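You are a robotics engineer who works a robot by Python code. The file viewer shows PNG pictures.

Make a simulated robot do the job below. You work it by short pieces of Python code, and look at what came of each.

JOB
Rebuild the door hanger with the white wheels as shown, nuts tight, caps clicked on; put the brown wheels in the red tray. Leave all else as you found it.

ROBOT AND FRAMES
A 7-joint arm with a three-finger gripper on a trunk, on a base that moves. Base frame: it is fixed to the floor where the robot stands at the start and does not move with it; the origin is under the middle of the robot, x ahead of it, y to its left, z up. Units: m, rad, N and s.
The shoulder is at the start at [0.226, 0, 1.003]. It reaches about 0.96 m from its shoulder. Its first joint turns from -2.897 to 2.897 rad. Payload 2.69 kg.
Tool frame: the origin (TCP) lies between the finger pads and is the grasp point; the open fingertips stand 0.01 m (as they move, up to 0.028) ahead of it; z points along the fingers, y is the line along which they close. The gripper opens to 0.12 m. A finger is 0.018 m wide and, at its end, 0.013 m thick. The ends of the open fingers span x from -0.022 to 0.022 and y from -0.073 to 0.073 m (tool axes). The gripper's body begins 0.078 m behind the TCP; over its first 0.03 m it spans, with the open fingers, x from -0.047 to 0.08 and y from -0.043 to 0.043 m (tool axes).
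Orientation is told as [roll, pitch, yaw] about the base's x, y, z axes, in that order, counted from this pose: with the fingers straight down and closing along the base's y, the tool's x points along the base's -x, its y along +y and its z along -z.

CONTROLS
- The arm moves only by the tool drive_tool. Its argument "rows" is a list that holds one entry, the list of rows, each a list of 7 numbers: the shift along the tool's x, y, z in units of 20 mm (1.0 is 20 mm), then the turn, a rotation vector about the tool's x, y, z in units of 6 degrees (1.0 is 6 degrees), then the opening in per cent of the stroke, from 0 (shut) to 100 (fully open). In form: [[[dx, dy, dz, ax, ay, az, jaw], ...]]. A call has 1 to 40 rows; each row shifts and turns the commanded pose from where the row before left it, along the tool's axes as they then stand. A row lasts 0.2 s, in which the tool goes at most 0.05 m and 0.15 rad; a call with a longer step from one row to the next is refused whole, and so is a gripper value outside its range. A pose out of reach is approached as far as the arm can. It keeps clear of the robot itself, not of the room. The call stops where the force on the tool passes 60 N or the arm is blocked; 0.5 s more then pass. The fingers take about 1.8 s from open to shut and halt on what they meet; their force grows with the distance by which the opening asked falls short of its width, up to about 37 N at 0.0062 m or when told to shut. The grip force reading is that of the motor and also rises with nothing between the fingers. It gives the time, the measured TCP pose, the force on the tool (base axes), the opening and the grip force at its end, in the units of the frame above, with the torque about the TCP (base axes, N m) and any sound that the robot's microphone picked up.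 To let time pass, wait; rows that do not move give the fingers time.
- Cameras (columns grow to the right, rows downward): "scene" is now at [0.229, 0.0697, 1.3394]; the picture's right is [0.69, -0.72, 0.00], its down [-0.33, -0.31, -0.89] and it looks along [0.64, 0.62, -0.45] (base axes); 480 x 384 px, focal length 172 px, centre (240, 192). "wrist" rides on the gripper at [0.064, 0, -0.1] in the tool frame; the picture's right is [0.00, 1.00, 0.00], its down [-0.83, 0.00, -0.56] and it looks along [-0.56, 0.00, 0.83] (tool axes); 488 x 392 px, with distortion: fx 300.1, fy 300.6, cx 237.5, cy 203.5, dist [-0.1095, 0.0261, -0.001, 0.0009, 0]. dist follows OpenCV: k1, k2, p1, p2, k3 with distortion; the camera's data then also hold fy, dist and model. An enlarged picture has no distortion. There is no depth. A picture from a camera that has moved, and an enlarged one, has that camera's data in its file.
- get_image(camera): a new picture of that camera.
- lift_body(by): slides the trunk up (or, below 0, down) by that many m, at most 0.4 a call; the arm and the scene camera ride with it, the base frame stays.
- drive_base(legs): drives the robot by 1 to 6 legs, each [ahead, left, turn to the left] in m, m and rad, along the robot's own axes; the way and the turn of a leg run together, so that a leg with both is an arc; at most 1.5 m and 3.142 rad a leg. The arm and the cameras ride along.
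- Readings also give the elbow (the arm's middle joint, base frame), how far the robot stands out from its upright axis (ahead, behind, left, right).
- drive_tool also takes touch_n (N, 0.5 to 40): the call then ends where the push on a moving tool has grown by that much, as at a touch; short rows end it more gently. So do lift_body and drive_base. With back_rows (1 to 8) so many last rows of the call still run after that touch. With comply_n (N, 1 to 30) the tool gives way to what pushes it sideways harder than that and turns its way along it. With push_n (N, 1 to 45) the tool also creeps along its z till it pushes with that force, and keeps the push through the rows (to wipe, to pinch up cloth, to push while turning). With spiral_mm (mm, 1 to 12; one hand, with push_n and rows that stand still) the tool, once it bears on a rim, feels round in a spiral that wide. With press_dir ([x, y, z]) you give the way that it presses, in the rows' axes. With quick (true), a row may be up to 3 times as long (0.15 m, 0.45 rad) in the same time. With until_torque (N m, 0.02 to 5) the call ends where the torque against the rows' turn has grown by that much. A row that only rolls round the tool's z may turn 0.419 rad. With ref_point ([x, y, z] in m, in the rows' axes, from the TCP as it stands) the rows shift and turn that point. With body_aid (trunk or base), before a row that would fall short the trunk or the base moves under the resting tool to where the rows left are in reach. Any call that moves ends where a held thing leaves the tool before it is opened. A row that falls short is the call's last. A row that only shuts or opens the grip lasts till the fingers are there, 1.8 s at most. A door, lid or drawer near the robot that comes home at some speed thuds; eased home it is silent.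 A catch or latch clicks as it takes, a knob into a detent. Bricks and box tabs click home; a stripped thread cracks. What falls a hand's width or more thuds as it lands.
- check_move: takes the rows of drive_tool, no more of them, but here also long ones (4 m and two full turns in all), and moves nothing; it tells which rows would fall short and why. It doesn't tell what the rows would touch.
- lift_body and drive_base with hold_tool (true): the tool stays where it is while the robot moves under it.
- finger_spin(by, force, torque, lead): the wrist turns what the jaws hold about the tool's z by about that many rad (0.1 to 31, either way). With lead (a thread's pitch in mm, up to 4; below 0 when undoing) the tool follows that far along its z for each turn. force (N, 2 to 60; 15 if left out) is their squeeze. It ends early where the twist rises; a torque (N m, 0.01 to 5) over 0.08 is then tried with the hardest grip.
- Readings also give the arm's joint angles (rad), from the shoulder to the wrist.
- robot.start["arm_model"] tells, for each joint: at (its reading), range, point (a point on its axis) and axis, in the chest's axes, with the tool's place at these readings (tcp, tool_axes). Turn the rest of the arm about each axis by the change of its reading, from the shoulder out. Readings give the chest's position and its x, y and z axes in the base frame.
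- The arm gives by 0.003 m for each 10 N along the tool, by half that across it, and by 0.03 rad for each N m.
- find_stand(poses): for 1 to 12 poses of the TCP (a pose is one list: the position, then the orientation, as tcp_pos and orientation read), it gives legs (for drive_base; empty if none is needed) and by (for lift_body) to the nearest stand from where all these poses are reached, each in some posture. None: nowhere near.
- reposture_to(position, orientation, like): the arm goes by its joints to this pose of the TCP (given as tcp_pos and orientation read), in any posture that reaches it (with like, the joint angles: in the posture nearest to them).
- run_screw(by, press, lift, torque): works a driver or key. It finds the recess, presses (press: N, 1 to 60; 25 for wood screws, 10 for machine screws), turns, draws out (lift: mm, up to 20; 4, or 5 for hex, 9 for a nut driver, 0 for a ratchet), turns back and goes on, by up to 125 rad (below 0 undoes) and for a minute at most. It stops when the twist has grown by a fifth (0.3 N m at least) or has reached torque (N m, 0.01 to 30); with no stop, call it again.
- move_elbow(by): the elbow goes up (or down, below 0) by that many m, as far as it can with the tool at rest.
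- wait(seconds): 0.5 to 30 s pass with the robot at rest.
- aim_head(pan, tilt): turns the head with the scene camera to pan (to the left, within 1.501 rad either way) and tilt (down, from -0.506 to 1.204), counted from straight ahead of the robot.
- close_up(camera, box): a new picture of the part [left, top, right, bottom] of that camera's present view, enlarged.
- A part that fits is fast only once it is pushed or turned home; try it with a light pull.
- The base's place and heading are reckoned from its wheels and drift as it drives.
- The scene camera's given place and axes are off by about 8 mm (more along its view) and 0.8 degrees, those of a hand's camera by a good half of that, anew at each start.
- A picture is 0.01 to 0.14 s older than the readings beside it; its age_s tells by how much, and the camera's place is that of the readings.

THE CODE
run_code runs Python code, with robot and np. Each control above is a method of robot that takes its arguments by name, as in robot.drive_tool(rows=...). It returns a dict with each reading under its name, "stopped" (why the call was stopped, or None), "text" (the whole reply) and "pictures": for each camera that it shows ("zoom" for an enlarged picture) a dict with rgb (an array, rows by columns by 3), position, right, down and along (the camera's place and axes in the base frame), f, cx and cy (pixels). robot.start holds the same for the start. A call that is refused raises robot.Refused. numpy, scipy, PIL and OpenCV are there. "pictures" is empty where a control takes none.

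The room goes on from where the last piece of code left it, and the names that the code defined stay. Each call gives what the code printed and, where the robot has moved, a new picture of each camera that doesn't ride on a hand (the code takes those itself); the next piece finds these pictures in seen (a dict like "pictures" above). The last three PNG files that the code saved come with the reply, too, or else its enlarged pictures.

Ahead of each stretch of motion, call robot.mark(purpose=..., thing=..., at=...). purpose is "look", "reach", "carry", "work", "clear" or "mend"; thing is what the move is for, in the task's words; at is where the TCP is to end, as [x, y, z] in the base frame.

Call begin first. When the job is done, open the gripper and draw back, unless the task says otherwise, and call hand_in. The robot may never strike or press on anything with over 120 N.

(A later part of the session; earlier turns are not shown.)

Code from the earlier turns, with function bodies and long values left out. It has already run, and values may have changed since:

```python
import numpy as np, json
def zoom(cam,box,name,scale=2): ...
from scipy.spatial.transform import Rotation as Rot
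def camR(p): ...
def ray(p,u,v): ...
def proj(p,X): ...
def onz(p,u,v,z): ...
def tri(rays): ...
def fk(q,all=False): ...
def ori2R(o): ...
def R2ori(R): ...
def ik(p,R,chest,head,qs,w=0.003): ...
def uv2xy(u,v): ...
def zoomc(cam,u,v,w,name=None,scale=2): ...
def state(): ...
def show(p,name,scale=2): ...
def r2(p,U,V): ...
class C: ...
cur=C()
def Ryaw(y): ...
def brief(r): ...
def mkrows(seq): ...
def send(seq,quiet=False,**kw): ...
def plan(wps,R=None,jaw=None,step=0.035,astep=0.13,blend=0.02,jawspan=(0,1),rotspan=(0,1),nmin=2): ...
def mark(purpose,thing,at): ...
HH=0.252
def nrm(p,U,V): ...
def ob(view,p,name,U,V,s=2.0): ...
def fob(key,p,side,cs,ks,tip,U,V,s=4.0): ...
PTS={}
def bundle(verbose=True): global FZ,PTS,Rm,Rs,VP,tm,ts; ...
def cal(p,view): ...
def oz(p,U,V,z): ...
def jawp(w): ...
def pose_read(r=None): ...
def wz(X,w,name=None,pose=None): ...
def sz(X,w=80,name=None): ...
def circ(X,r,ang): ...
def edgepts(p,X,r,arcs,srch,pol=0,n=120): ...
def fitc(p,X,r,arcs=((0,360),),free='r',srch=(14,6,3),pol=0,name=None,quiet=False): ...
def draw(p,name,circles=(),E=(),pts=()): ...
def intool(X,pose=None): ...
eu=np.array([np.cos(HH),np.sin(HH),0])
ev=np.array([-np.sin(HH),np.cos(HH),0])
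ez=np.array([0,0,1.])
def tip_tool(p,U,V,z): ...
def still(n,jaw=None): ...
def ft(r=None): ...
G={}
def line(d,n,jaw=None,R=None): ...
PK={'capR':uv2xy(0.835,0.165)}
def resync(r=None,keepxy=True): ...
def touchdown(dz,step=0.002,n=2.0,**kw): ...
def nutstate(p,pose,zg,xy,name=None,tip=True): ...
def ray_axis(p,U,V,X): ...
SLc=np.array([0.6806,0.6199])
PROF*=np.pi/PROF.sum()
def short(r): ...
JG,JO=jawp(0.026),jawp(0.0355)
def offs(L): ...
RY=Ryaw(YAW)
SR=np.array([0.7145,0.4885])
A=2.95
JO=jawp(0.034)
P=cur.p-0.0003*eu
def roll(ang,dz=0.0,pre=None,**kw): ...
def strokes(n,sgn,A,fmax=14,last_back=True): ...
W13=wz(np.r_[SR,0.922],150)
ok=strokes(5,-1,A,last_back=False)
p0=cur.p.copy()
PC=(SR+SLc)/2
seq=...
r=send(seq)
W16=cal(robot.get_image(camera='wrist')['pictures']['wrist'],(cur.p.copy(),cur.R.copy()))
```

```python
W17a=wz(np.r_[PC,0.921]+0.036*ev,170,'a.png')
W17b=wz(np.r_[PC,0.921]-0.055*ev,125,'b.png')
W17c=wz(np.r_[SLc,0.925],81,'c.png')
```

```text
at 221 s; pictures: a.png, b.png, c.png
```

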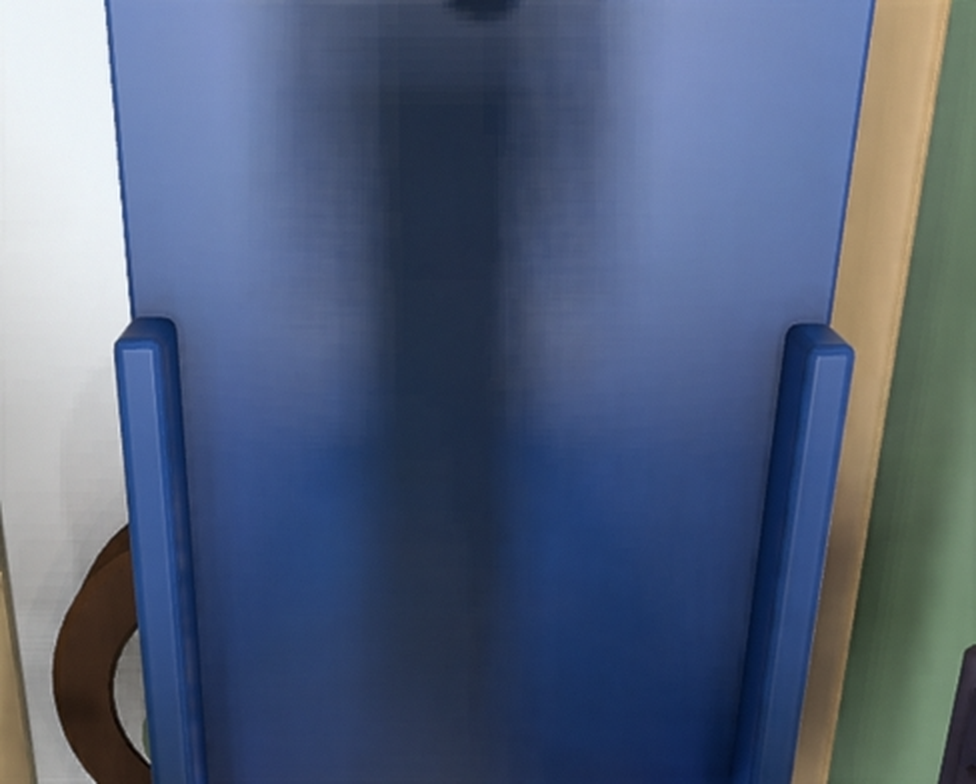

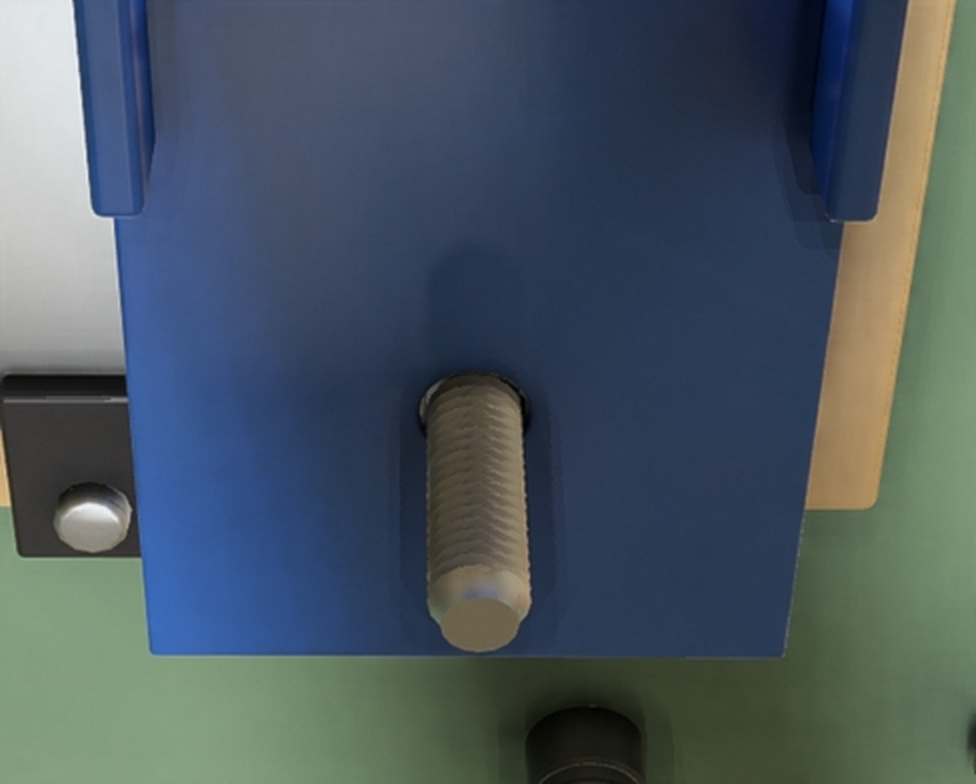

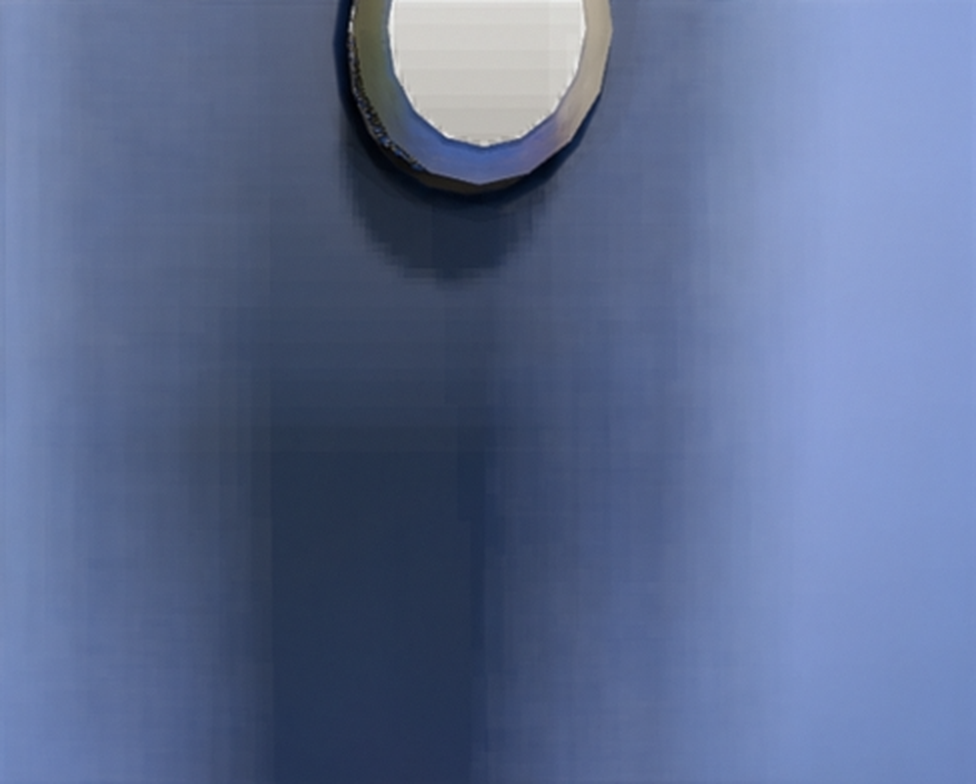

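```python
for n,p,U,V,z in [('ribFL',W17a,114,343,0.921),('ribBL',W17a,855,349,0.921),('ribFR',W17b,91,215,0.921),('ribBR',W17b,878,220,0.921),('plateFR',W17b,149,655,0.911),('plateBR',W17b,786,657,0.911),('edgeF',W17a,106,0,0.911),('edgeB',W17a,876,0,0.911),('tipR',W17b,479,624,0.9332),('holeR',W17b,475,410,0.911),('tipL',W17c,486,27,0.9332)]:
    print(n,intool(oz(p,U,V,z))*1000)
print('hole dia',np.linalg.norm(oz(W17b,419,410,0.911)-oz(W17b,531,410,0.911)))
```

```text
ribFL [ 40.5643 -28.945   39.    ]
ribBL [40.4611 28.5572 39.    ]
ribFR [-38.4582 -29.3723  39.    ]
ribBR [-38.5787  28.435   39.    ]
plateFR [-96.7188 -29.6625  49.    ]
plateBR [-96.6345  28.3191  49.    ]
edgeF [ 62.803  -28.9259  49.    ]
edgeB [63.135  28.8704 49.    ]
tipR [-68.1214  -0.5777  26.8   ]
holeR [-66.6543  -0.5216  49.    ]
tipL [68.8787 -0.4343 26.8   ]
hole dia 0.00938699877191987
at 221 s; pictures: none, as the robot has not moved
```

```python
P=cur.p+cur.R@np.array([0.0007,-0.0004,0]); P[2]=0.9352
Rp=cur.R@Rot.from_rotvec([0,0,0.002]).as_matrix()
seq=plan([P],R=Rp,jaw=jawp(0.068),step=0.012)
seq+=[(P,Rp,jawp(0.068)),(P,Rp,jawp(0.052)),(P,Rp,jawp(0.052)),(P,Rp,jawp(0.052))]
r=send(seq); print(ft())
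G['plate']=cur.p.copy(); GR={'plate':cur.R.copy()}
W18=cal(robot.get_image(camera='wrist')['pictures']['wrist'],(cur.p.copy(),cur.R.copy())); show(W18,'a.png')
W18b=wz(np.r_[PC,0.921]-0.055*ev,125,'b.png')
```

```text
cmd [0.697  0.5548 0.9352] [ 0.      0.     -1.3208]
time_s:223.5 | tcp_pos:[0.6967, 0.5547, 0.9357] | orientation:[0.0, -0.004, -1.317] | contact_force:[0.3, -0.9, 0.7] | ft_torque:[-0.01, -0.01, -0.02] | width:0.0581 | gripper_force:36.8 | joint angles:[0.572, 1.923, -1.213, 2.239, -1.075, 1.618, 0.18] | chest position:[0.3956, 0.2604, 1.0021]
  >> mean force: [0.13, 0.03, 0.11]
  >> joints allow a turn about the tool's z of: [2.967, -3.316]
(array([-0.9462,  0.068 , -0.7   ]), array([-0.0072, -0.0122,  0.02  ]))
at 224 s; pictures: scene, a.png, b.png
```

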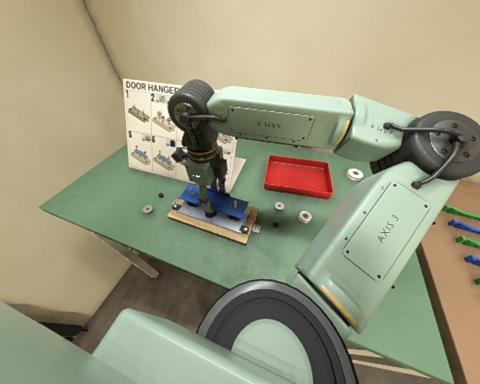

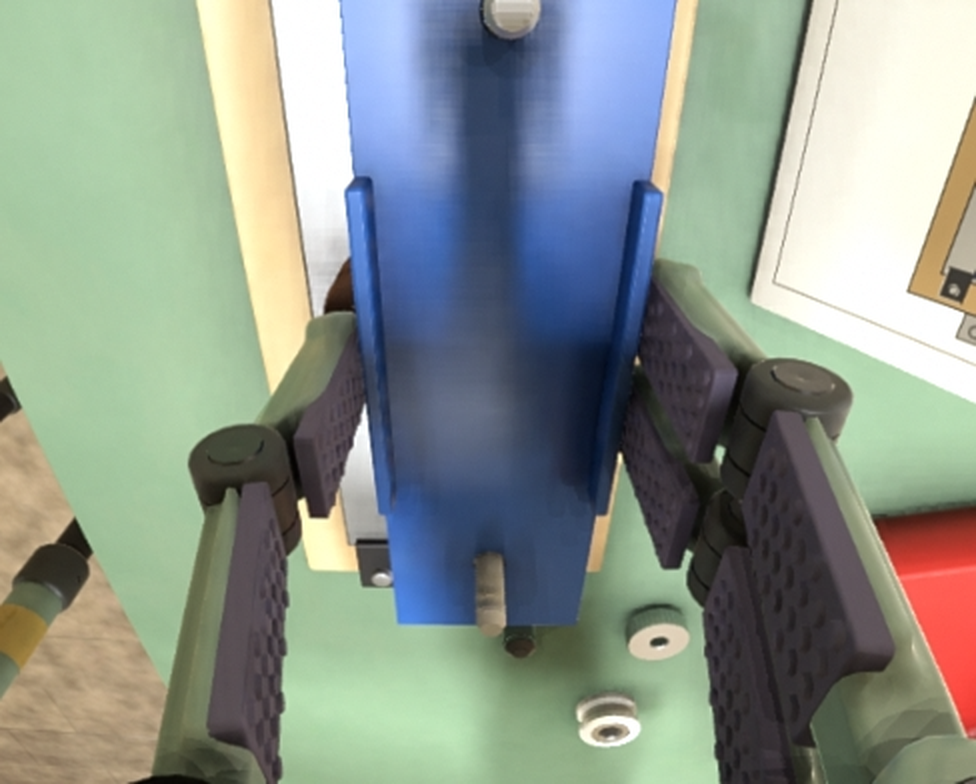

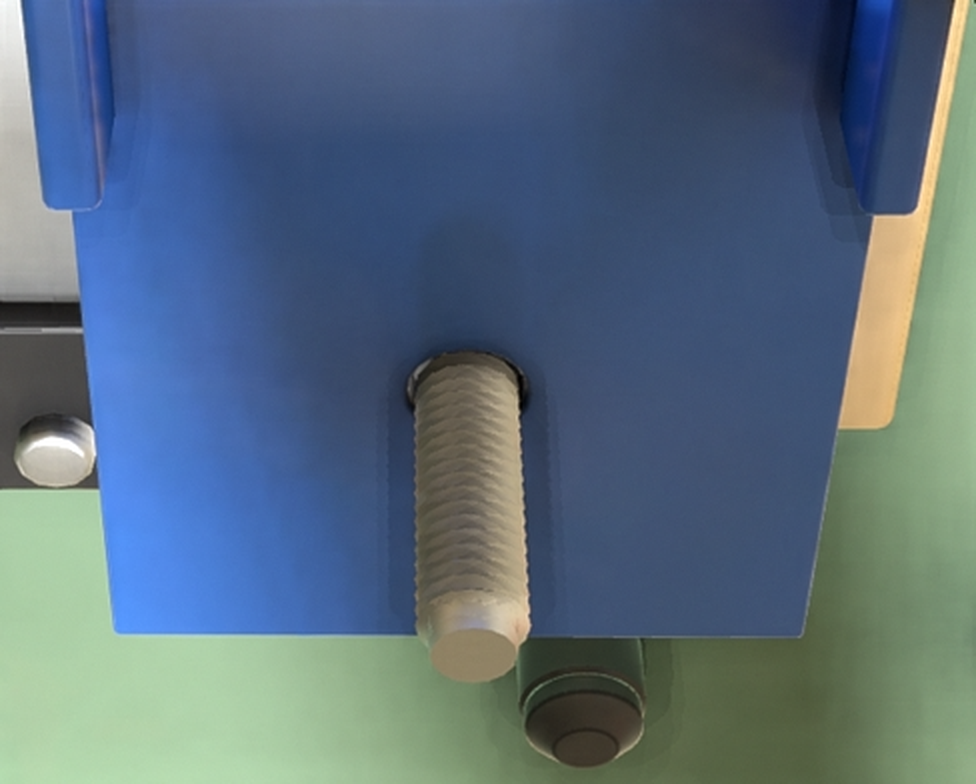

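```python
PK['plate']=uv2xy(0.694,0.40)
mark('carry','blue plate',np.r_[PK['plate'],0.875])
p0=cur.p.copy()
r=send([(p0+ez*z,cur.R.copy(),cur.jaw) for z in np.cumsum([0.002]*2+[0.005]*6)],touch_n=10)
W19=cal(robot.get_image(camera='wrist')['pictures']['wrist'],(cur.p.copy(),cur.R.copy())); show(W19,'a.png')
W19b=wz(np.r_[PC,0.955]-0.055*ev,125)
W19c=wz(np.r_[SLc,0.945],81,'c.png')
S19=sz(np.r_[PC,0.92],90,'b.png')
```

```text
cmd [0.697  0.5548 0.9692] [ 0.      0.     -1.3208]
time_s:225.5 | tcp_pos:[0.6969, 0.5546, 0.9706] | orientation:[0.0, -0.004, -1.317] | contact_force:[-0.5, -0.3, -1.2] | ft_torque:[0.01, 0.0, -0.01] | width:0.0581 | gripper_force:36.1 | joint angles:[0.574, 1.96, -1.14, 2.185, -1.009, 1.672, 0.164] | chest position:[0.3956, 0.2604, 1.0021]
  >> joints allow a turn about the tool's z of: [2.967, -3.316]
at 226 s; pictures: scene, a.png, c.png, b.png
```

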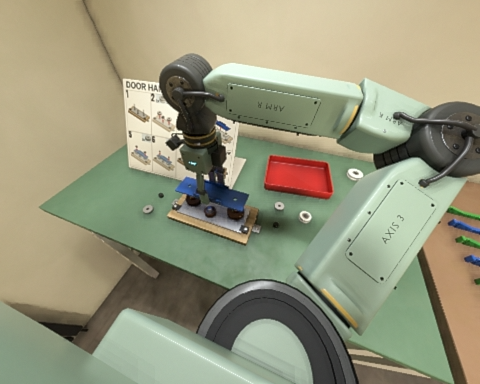

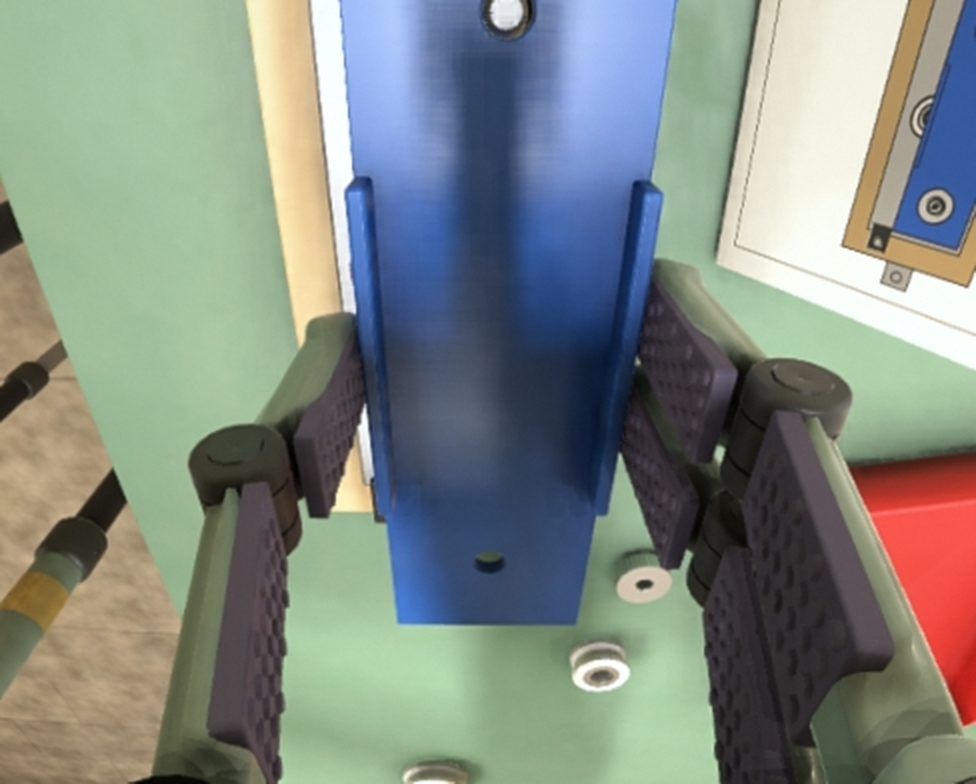

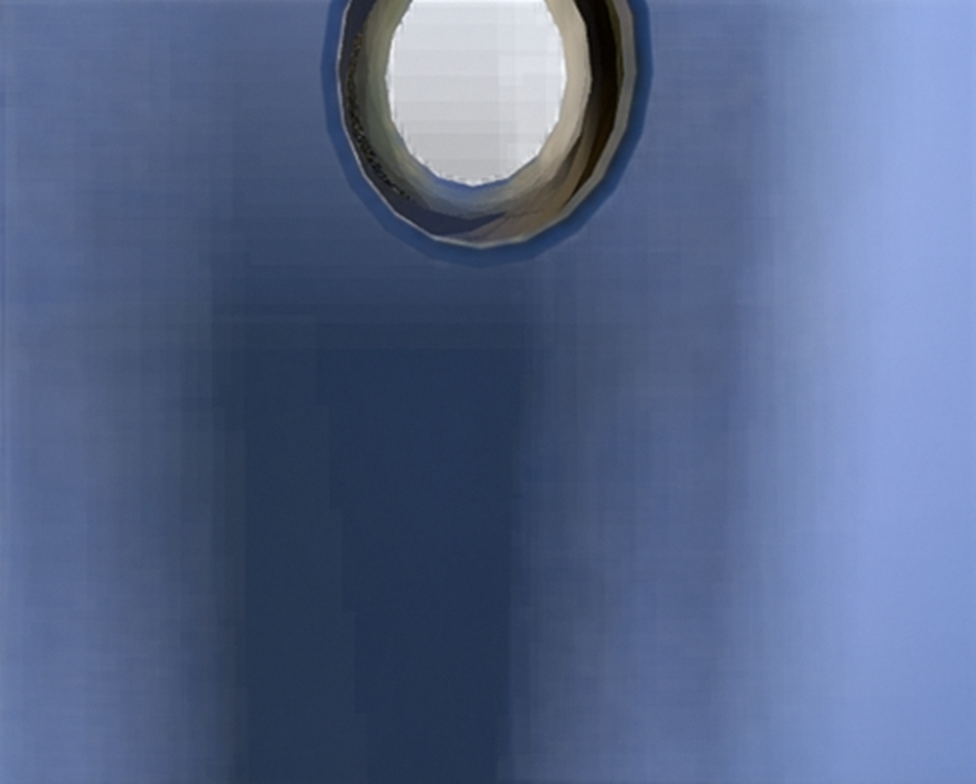

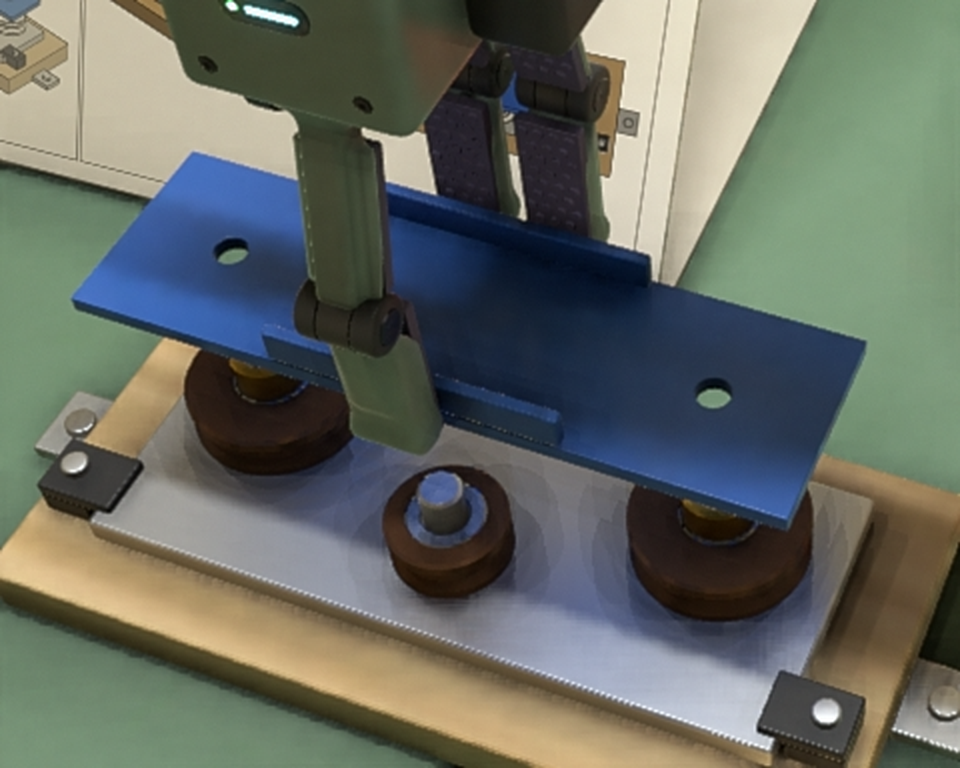

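```python
seq=plan([np.r_[PK['plate'],0.968],np.r_[PK['plate'],0.881]],blend=0.04,step=0.03)
c=robot.check_move(rows=[mkrows(seq)])['text']; print(len(seq),c)
assert 'every row' in c
r=send(seq,quiet=True); print(short(r))
r=touchdown(0.010,step=0.0015,n=2.5)
G['plate_park']=cur.p.copy()
W20=cal(robot.get_image(camera='wrist')['pictures']['wrist'],(cur.p.copy(),cur.R.copy())); show(W20,'a.png')
S20=sz(np.r_[PC,0.89],90,'b.png')
```

```text
9 every row is in reach
t227.7 p[0.5628, 0.5688, 0.8803] yaw-1.317 F[0.5, -0.1, -1.7] T[0.0, -0.02, -0.05] w0.0581 g36.5 q7 0.682  []
cmd [0.5639 0.5689 0.871 ] [ 0.      0.     -1.3208]
time_s:229.1 | tcp_pos:[0.5634, 0.5679, 0.877] | orientation:[0.0, -0.004, -1.317] | contact_force:[0.3, -0.3, 1.2] | ft_torque:[-0.23, -0.05, 0.0] | width:0.0581 | gripper_force:36.0 | joint angles:[0.237, 1.854, -1.281, 2.45, -1.171, 1.534, 0.684] | chest position:[0.3954, 0.2612, 1.0043]
  >> joints allow a turn about the tool's z of: [2.443, -3.84]
  >> stopped in row 5: the force on the tool changed by as much as was asked; the commanded pose now lies on the row's line, as far along as the tool got
  STOPPED: stopped in row 5: the force on the tool changed by as much as was asked; the commanded pose now lies on the row's line, as far along as the tool got
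at 229 s; pictures: scene, a.png, b.png
```

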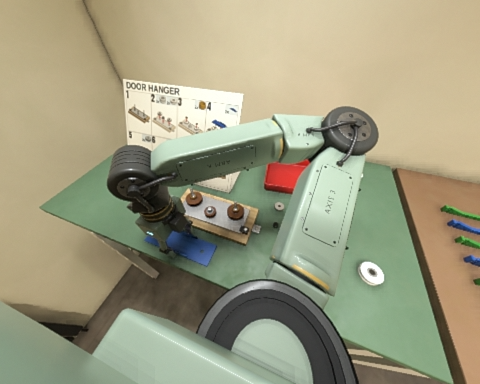

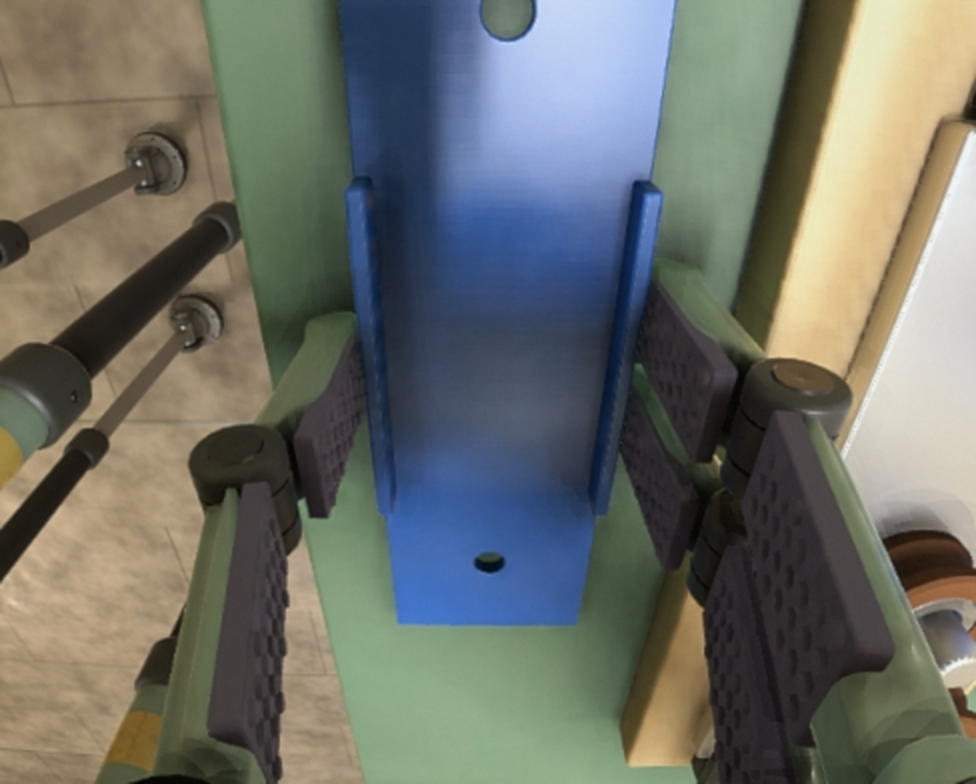

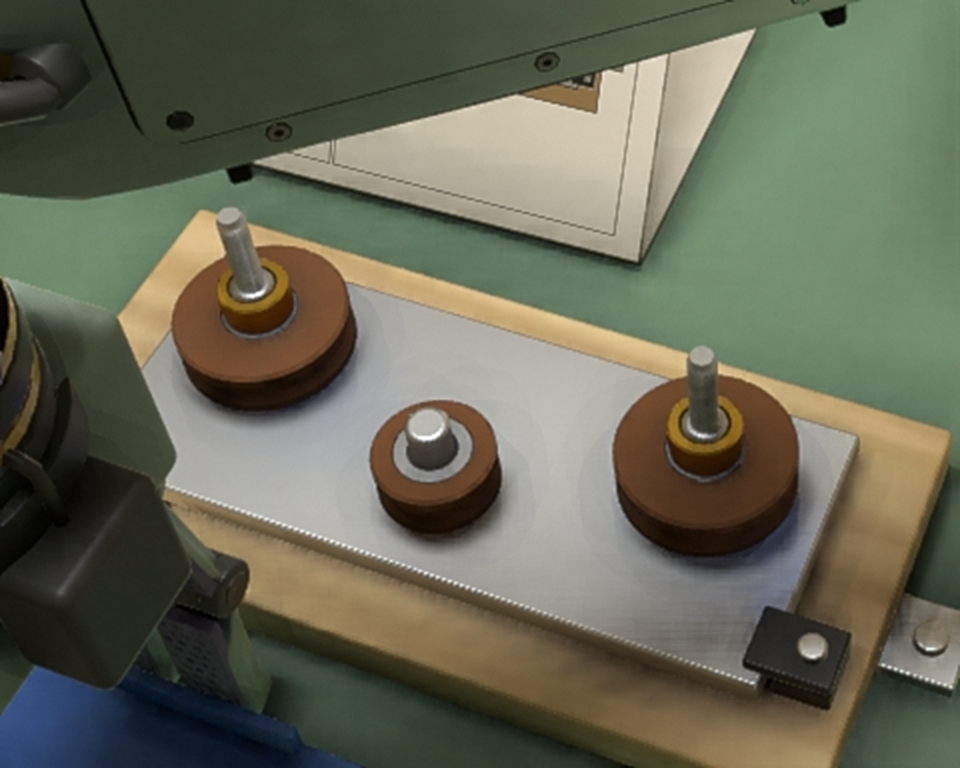

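```python
q=dict(S20); tipR=np.r_[SR,0.9335]
# shift the head camera so that the right stud's tip falls on its pixel
o,d=ray(q,703/2,356/2); e=(tipR-o)-((tipR-o)@d)*d; q['position']=o+e; print('shift',e)
for n,U,V in [('spacer top',705,426),('wheel top',706,452)]: print(n,ray_axis(q,U,V,tipR))
zs=ray_axis(q,705,426,tipR)[2]; zw=ray_axis(q,706,452,tipR)[2]
print('spacer dia',np.linalg.norm(oz(q,667,426,zs)-oz(q,743,426,zs)),'wheel dia',np.linalg.norm(oz(q,613,452,zw)-oz(q,799,452,zw)))
print('tipL',oz(q,229,214,0.9335),'mid wheel',oz(q,434,451,zw),'mid tip',ray_axis(q,427,424,oz(q,434,451,zw)))
mark('clear','blue plate',np.r_[PK['plate'],0.92])
r=send(still(1,jawp(0.067)),quiet=True)
mark('reach','left spacer',np.r_[SLc,0.927])
seq=plan([np.r_[PK['plate'],0.975],np.r_[SLc-0.0005*eu[:2],0.975],np.r_[SLc-0.0005*eu[:2],0.95]],R=RY,jaw=jawp(0.034),jawspan=(0.15,0.8),blend=0.035)
r=send(seq)
W21=wz(np.r_[SLc,0.905],150,'a.png')
```

```text
shift [0.0003 0.0001 0.0002]
spacer top [0.7143 0.4887 0.9034]
wheel top [0.7143 0.4887 0.8915]
spacer dia 0.01997922370573938 wheel dia 0.049809113041707626
tipL [0.681  0.6212 0.9335] mid wheel [0.673  0.5489 0.8915] mid tip [0.6729 0.549  0.904 ]
cmd [0.6801 0.6198 0.95  ] [ 0.      0.     -1.3188]
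time_s:231.9 | tcp_pos:[0.6798, 0.6202, 0.9495] | orientation:[0.0, -0.002, -1.317] | contact_force:[0.4, -0.2, -0.3] | ft_torque:[0.02, 0.0, 0.01] | width:0.0334 | gripper_force:0.0 | joint angles:[0.305, 1.831, -1.204, 2.084, -1.161, 1.751, 0.302] | chest position:[0.3955, 0.2602, 1.0027]
  >> joints allow a turn about the tool's z of: [2.793, -3.316]
at 232 s; pictures: scene, a.png
```

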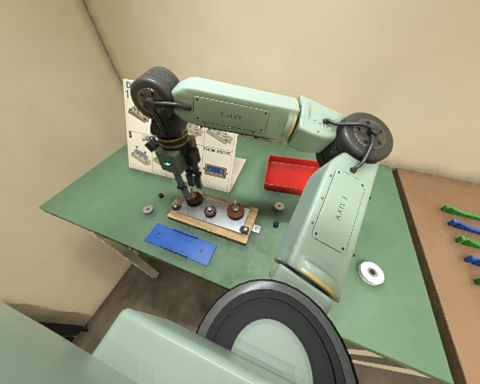

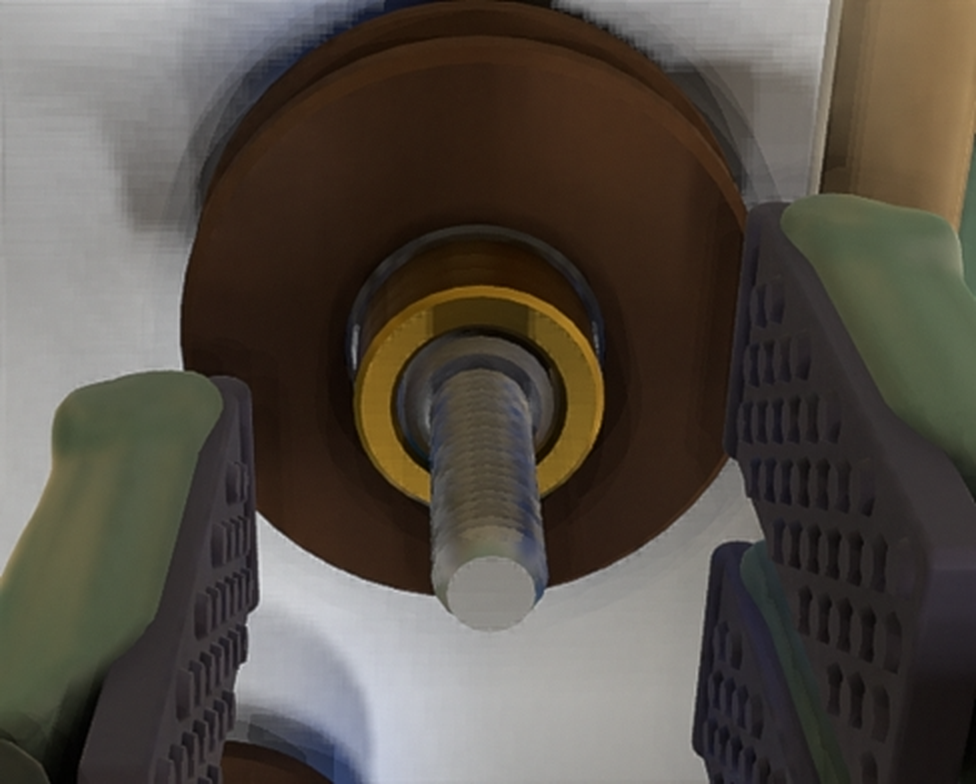

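```python
RT=0.00297
Xt,rr=fitc(W21,oz(W21,490,593,0.9335),0.003,free='r',srch=(3,2),pol=-1); print('tip',intool(Xt)*1000)
for z in (0.903,0.905,0.907):
    X,rr=fitc(W21,oz(W21,480,398,z),0.0099,arcs=[(-140,140)],free='r',srch=(4,2),pol=-1); print(z,'spacer',intool(X)*1000)
for z in (0.891,0.893):
    X,rr=fitc(W21,np.r_[Xt[:2],z],0.025,arcs=[(120,165),(195,235)],free='r',srch=(14,6,2),pol=1); print(z,'wheel',intool(X)*1000)
    X,rr=fitc(W21,np.r_[Xt[:2],z],0.011,arcs=[(-90,90)],free='r',srch=(8,4,2),pol=-1); print(z,'hub',intool(X)*1000)
```

```text
fit [680.46 618.62 933.5 ] dia 5.94 n 80 inl 76 med 0.018
tip [-1.2083  0.0423 16.5   ]
fit [680.52 618.29 903.  ] dia 20.32 n 94 inl 91 med 0.02
0.903 spacer [-1.5351  0.0246 47.    ]
fit [680.21 619.19 905.  ] dia 20.03 n 94 inl 91 med 0.011
0.905 spacer [-0.5887 -0.0519 45.    ]
fit [679.9  620.09 907.  ] dia 19.75 n 94 inl 91 med 0.009
0.907 spacer [ 0.3547 -0.127  43.    ]
fit [680.48 618.29 891.  ] dia 51.01 n 25 inl 25 med 0.011
0.891 wheel [-1.5331 -0.0161 59.    ]
fit [680.69 617.76 891.  ] dia 22.48 n 53 inl 53 med 0.022
0.891 hub [-2.0954  0.0496 59.    ]
fit [680.18 619.14 893.  ] dia 50.4 n 25 inl 25 med 0.019
0.893 wheel [-0.6316 -0.0945 57.    ]
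fit [680.4  618.59 893.  ] dia 22.2 n 53 inl 53 med 0.026
0.893 hub [-1.219 -0.017 57.   ]
at 232 s; pictures: none, as the robot has not moved
```

```python
P=cur.p+cur.R@np.array([-0.0003,-0.0005,0]); P[2]=0.9243
seq=plan([P],jaw=jawp(0.030),step=0.012)+[(P,RY,jawp(0.030))]+[(P,RY,jawp(0.015))]*3
r=send(seq); G['spL']=cur.p.copy()
W22=wz(cur.p-ez*0.02,130,'a.png')
def spfit(p,zg,name=None,arcs=((-135,135),),srch=(10,4,2),xy=None):
    X,rr=fitc(p,np.r_[cur.p[:2]+0.0005*eu[:2] if xy is None else xy,zg],0.0100,arcs=arcs,free='z',srch=srch,pol=-1,name=name); print('spacer in tool',intool(X)*1000); return X
X=spfit(W22,0.905,'a.png')
```

```text
cmd [0.6797 0.6194 0.9243] [ 0.      0.     -1.3188]
time_s:234.3 | tcp_pos:[0.6787, 0.6183, 0.924] | orientation:[0.0, -0.004, -1.317] | contact_force:[-0.6, 0.7, -0.2] | ft_torque:[0.03, -0.01, 0.02] | width:0.0191 | gripper_force:17.6 | joint angles:[0.314, 1.801, -1.25, 2.122, -1.204, 1.716, 0.311] | chest position:[0.3955, 0.2602, 1.0027]
  >> mean force: [0.01, -0.26, 0.08]
  >> joints allow a turn about the tool's z of: [2.793, -3.316]
fit [680.11 620.05 904.28] dia 20.0 n 72 inl 59 med 0.032
spacer in tool [ 0.5644  0.5585 20.0212]
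at 234 s; pictures: scene, a.png
```

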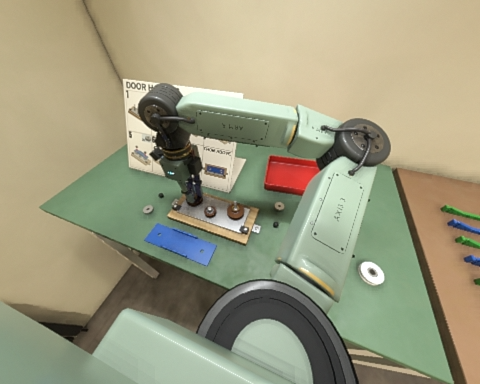

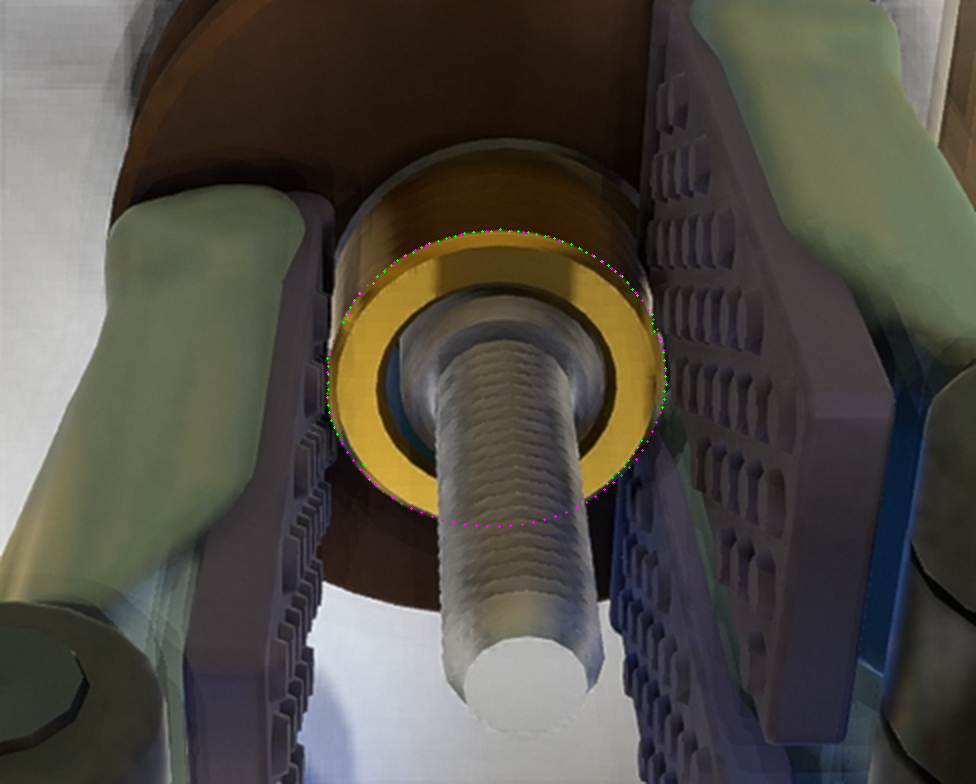

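```python
PK['spL']=uv2xy(0.785,0.603)
mark('carry','left spacer',np.r_[PK['spL'],0.879])
p0=cur.p.copy()
r=send([(p0+ez*z,cur.R.copy(),cur.jaw) for z in np.cumsum([0.003]+[0.005]*3)],touch_n=8,quiet=True); print(short(r)); assert not r['stopped']
r=send(plan([np.r_[p0[:2],0.995],np.r_[PK['spL'],0.985],np.r_[PK['spL'],0.884]],blend=0.022),quiet=True); print(short(r))
r=touchdown(0.010,step=0.0015)
G['spL_park']=cur.p.copy()
assert r['stopped']
mark('clear','left spacer',np.r_[PK['spL'],0.92])
r=send(still(1,jawp(0.032)),quiet=True)
W7=wz(cur.p-ez*0.02,130); X=spfit(W7,cur.p[2]-0.02,'b.png'); POS={'spL':X.copy()}
mark('reach','right spacer',np.r_[SR,0.924])
seq=plan([np.r_[PK['spL'],0.98],np.r_[SR-0.0007*eu[:2],0.98],np.r_[SR-0.0007*eu[:2],0.9243]],blend=0.03)
r=send(seq)
W22=wz(cur.p-ez*0.02,130); X=spfit(W22,0.9045,'a.png')
```

```text
t235.5 p[0.6792, 0.6201, 0.9424] yaw-1.313 F[-1.0, -0.1, 0.2] T[0.0, 0.02, 0.02] w0.0191 g17.7 q7 0.305  []
t238.2 p[0.5978, 0.7882, 0.8833] yaw-1.316 F[0.2, 1.0, 1.1] T[0.04, 0.02, 0.0] w0.0191 g17.8 q7 0.382  []
cmd [0.5981 0.7887 0.874 ] [ 0.      0.     -1.3188]
time_s:239.9 | tcp_pos:[0.5964, 0.7879, 0.8781] | orientation:[0.002, -0.003, -1.316] | contact_force:[-0.3, -0.5, 0.6] | ft_torque:[0.0, 0.01, -0.01] | width:0.0191 | gripper_force:17.4 | joint angles:[-0.22, 1.824, -1.51, 1.717, -1.312, 1.597, 0.384] | chest position:[0.3949, 0.261, 1.0033]
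  >> joints allow a turn about the tool's z of: [2.618, -3.316]
  >> stopped in row 6: the force on the tool changed by as much as was asked; the commanded pose now lies on the row's line, as far along as the tool got
  STOPPED: stopped in row 6: the force on the tool changed by as much as was asked; the commanded pose now lies on the row's line, as far along as the tool got
fit [598.4  789.43 857.89] dia 20.0 n 83 inl 82 med 0.015
spacer in tool [ 0.5813  0.4749 20.2057]
cmd [0.7138 0.4883 0.9243] [ 0.      0.     -1.3188]
time_s:244.0 | tcp_pos:[0.7128, 0.4895, 0.9256] | orientation:[0.002, -0.003, -1.316] | contact_force:[-0.1, 0.0, -0.6] | ft_torque:[0.01, 0.01, -0.03] | width:0.0323 | gripper_force:0.0 | joint angles:[0.766, 1.792, -1.14, 2.365, -1.107, 1.703, 0.115] | chest position:[0.3949, 0.2611, 1.0034]
  >> joints allow a turn about the tool's z of: [2.967, -3.142]
fit [714.55 487.78 903.77] dia 20.0 n 90 inl 90 med 0.002
spacer in tool [-0.7128  0.572  20.5325]
at 244 s; pictures: scene, b.png, a.png
```

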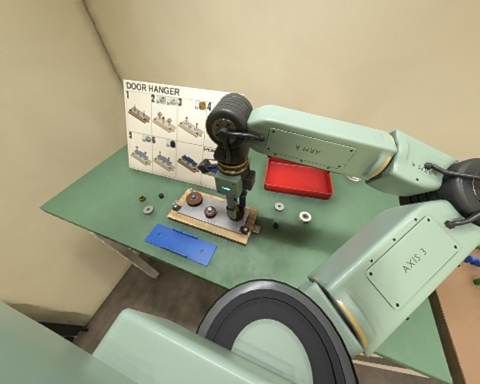

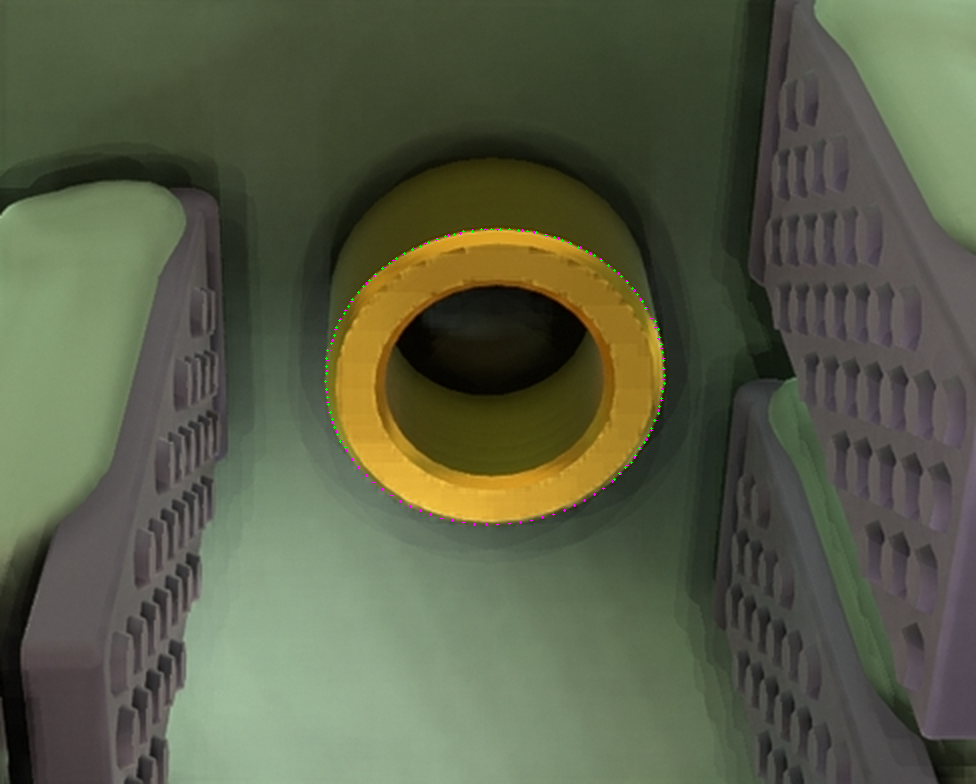

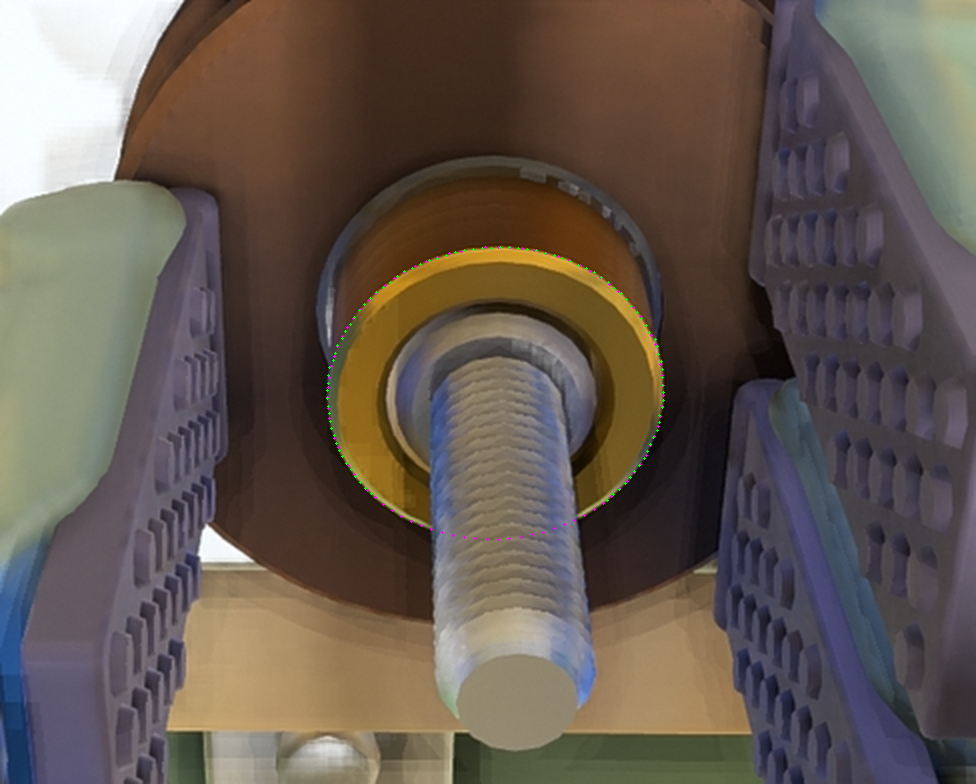

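```python
P=cur.p+cur.R@np.array([-0.0008,-0.0002,0.0003])
r=send([(P,RY,jawp(0.026)),(P,RY,jawp(0.015))],quiet=True); print(short(r)); G['spR']=cur.p.copy()
PK['spR']=uv2xy(0.908,0.218)
mark('carry','right spacer',np.r_[PK['spR'],0.879])
p0=cur.p.copy()
r=send([(p0+ez*z,cur.R.copy(),cur.jaw) for z in np.cumsum([0.003]+[0.005]*3)],touch_n=8,quiet=True); print(short(r)); assert not r['stopped']
r=send(plan([np.r_[p0[:2],0.995],np.r_[PK['spR'],0.975],np.r_[PK['spR'],0.883]],blend=0.022),quiet=True); print(short(r))
r=touchdown(0.010,step=0.0015)
G['spR_park']=cur.p.copy()
assert r['stopped']
mark('clear','right spacer',np.r_[PK['spR'],0.92])
r=send(still(1,jawp(0.032)),quiet=True)
W7=wz(cur.p-ez*0.02,130); X=spfit(W7,cur.p[2]-0.02,'b.png'); POS['spR']=X.copy()
SRc=np.array([0.7143,0.4878])
mark('reach','right brown wheel',np.r_[SRc,0.906])
seq=plan([np.r_[PK['spR'],0.98],np.r_[SRc-0.0002*eu[:2],0.98],np.r_[SRc-0.0002*eu[:2],0.93]],blend=0.03,jaw=jawp(0.064),jawspan=(0.15,0.8))
r=send(seq)
W23=wz(np.r_[SRc,0.895],190,'a.png')
```

```text
t245.2 p[0.7135, 0.4882, 0.9249] yaw-1.316 F[-0.5, 0.4, -0.5] T[-0.03, 0.02, 0.0] w0.0191 g19.9 q7 0.113  []
t246.4 p[0.7142, 0.4886, 0.9423] yaw-1.316 F[0.7, -1.2, -0.6] T[0.05, 0.0, 0.02] w0.0191 g19.8 q7 0.108  []
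t248.6 p[0.8202, 0.4509, 0.8852] yaw-1.316 F[-0.2, 0.1, 0.4] T[0.02, 0.04, 0.02] w0.0191 g19.1 q7 -0.248  []
cmd [0.8183 0.4498 0.873 ] [ 0.      0.     -1.3188]
time_s:250.1 | tcp_pos:[0.8181, 0.4507, 0.8787] | orientation:[0.002, -0.003, -1.316] | contact_force:[-0.2, 0.4, 0.8] | ft_torque:[0.0, -0.02, -0.02] | width:0.0191 | gripper_force:19.7 | joint angles:[0.942, 1.759, -1.332, 2.224, -1.279, 1.644, -0.248] | chest position:[0.3947, 0.2607, 1.0037]
  >> joints allow a turn about the tool's z of: [3.316, -2.793]
  >> stopped in row 5: the force on the tool changed by as much as was asked; the commanded pose now lies on the row's line, as far along as the tool got
  STOPPED: stopped in row 5: the force on the tool changed by as much as was asked; the commanded pose now lies on the row's line, as far along as the tool got
fit [818.92 449.32 856.16] dia 20.0 n 65 inl 53 med 0.047
spacer in tool [-0.6526  0.4612 22.5425]
cmd [0.7141 0.4878 0.93  ] [ 0.      0.     -1.3188]
time_s:253.1 | tcp_pos:[0.7151, 0.4899, 0.9298] | orientation:[0.004, -0.001, -1.313] | contact_force:[0.3, 0.6, 0.8] | ft_torque:[0.02, 0.0, -0.01] | width:0.0643 | gripper_force:0.0 | joint angles:[0.826, 1.925, -1.166, 2.356, -1.044, 1.59, 0.045] | chest position:[0.3947, 0.2606, 1.0037]
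  >> joints allow a turn about the tool's z of: [2.967, -3.142]
at 253 s; pictures: scene, b.png, a.png
```

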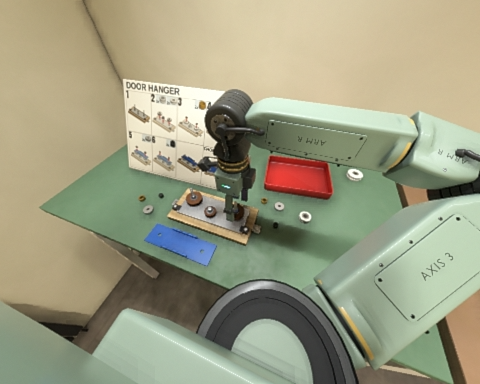

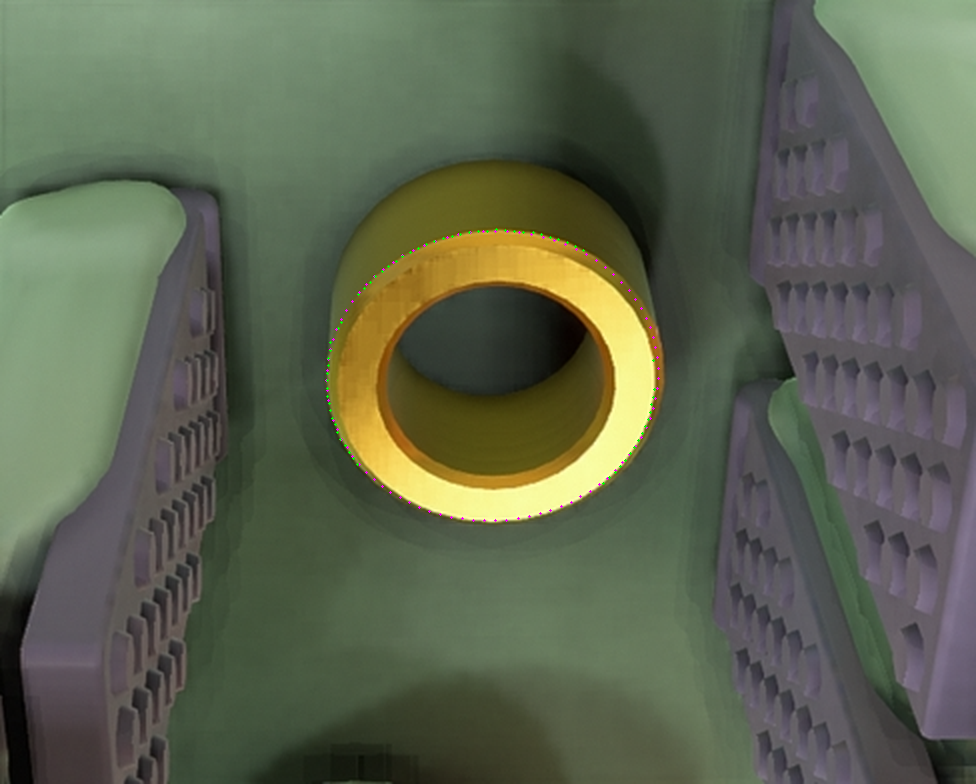

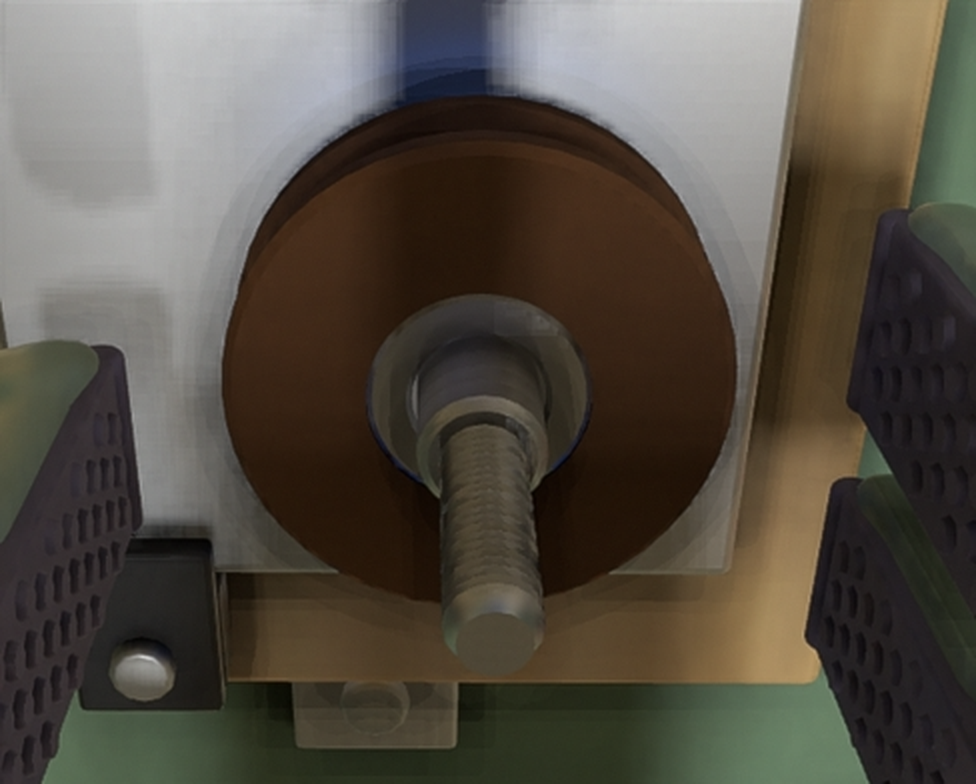

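```python
X,rr=fitc(W23,np.r_[SRc,0.892],0.025,arcs=[(95,160),(200,265)],free='z',srch=(10,5,2),pol=1,name='b.png'); print('wheel',intool(X)*1000)
Xh,rr=fitc(W23,np.r_[X[:2],X[2]+0.0008],0.011,arcs=[(-140,140)],free='r',srch=(6,3,2)); print('hub',intool(Xh)*1000)
print('tip',ray_axis(W23,494,641,X),intool(oz(W23,494,641,0.9335))*1000)
Xb,rr=fitc(W23,np.r_[X[:2],0.878],0.025,arcs=[(-55,55)],free='r',srch=(10,5,2),pol=1); print('bottom',intool(Xb)*1000)
print('steel corner',oz(W23,727,572,0.874),PTS['steelBR'])
```

```text
fit [713.83 487.01 893.33] dia 50.0 n 44 inl 40 med 0.033
wheel [-0.644  -0.4502 36.6696]
fit [713.87 487.1  894.13] dia 21.67 n 76 inl 56 med 0.047
hub [-0.5756 -0.3891 35.8696]
tip [0.714  0.4871 0.934 ] [-0.9786 -0.2958 -3.5   ]
fit [714.02 486.54 878.  ] dia 50.29 n 37 inl 37 med 0.015
bottom [-1.1461 -0.3851 52.    ]
steel corner [0.7523 0.4627 0.874 ] [0.7528 0.4646 0.8737]
at 253 s; pictures: b.png
```

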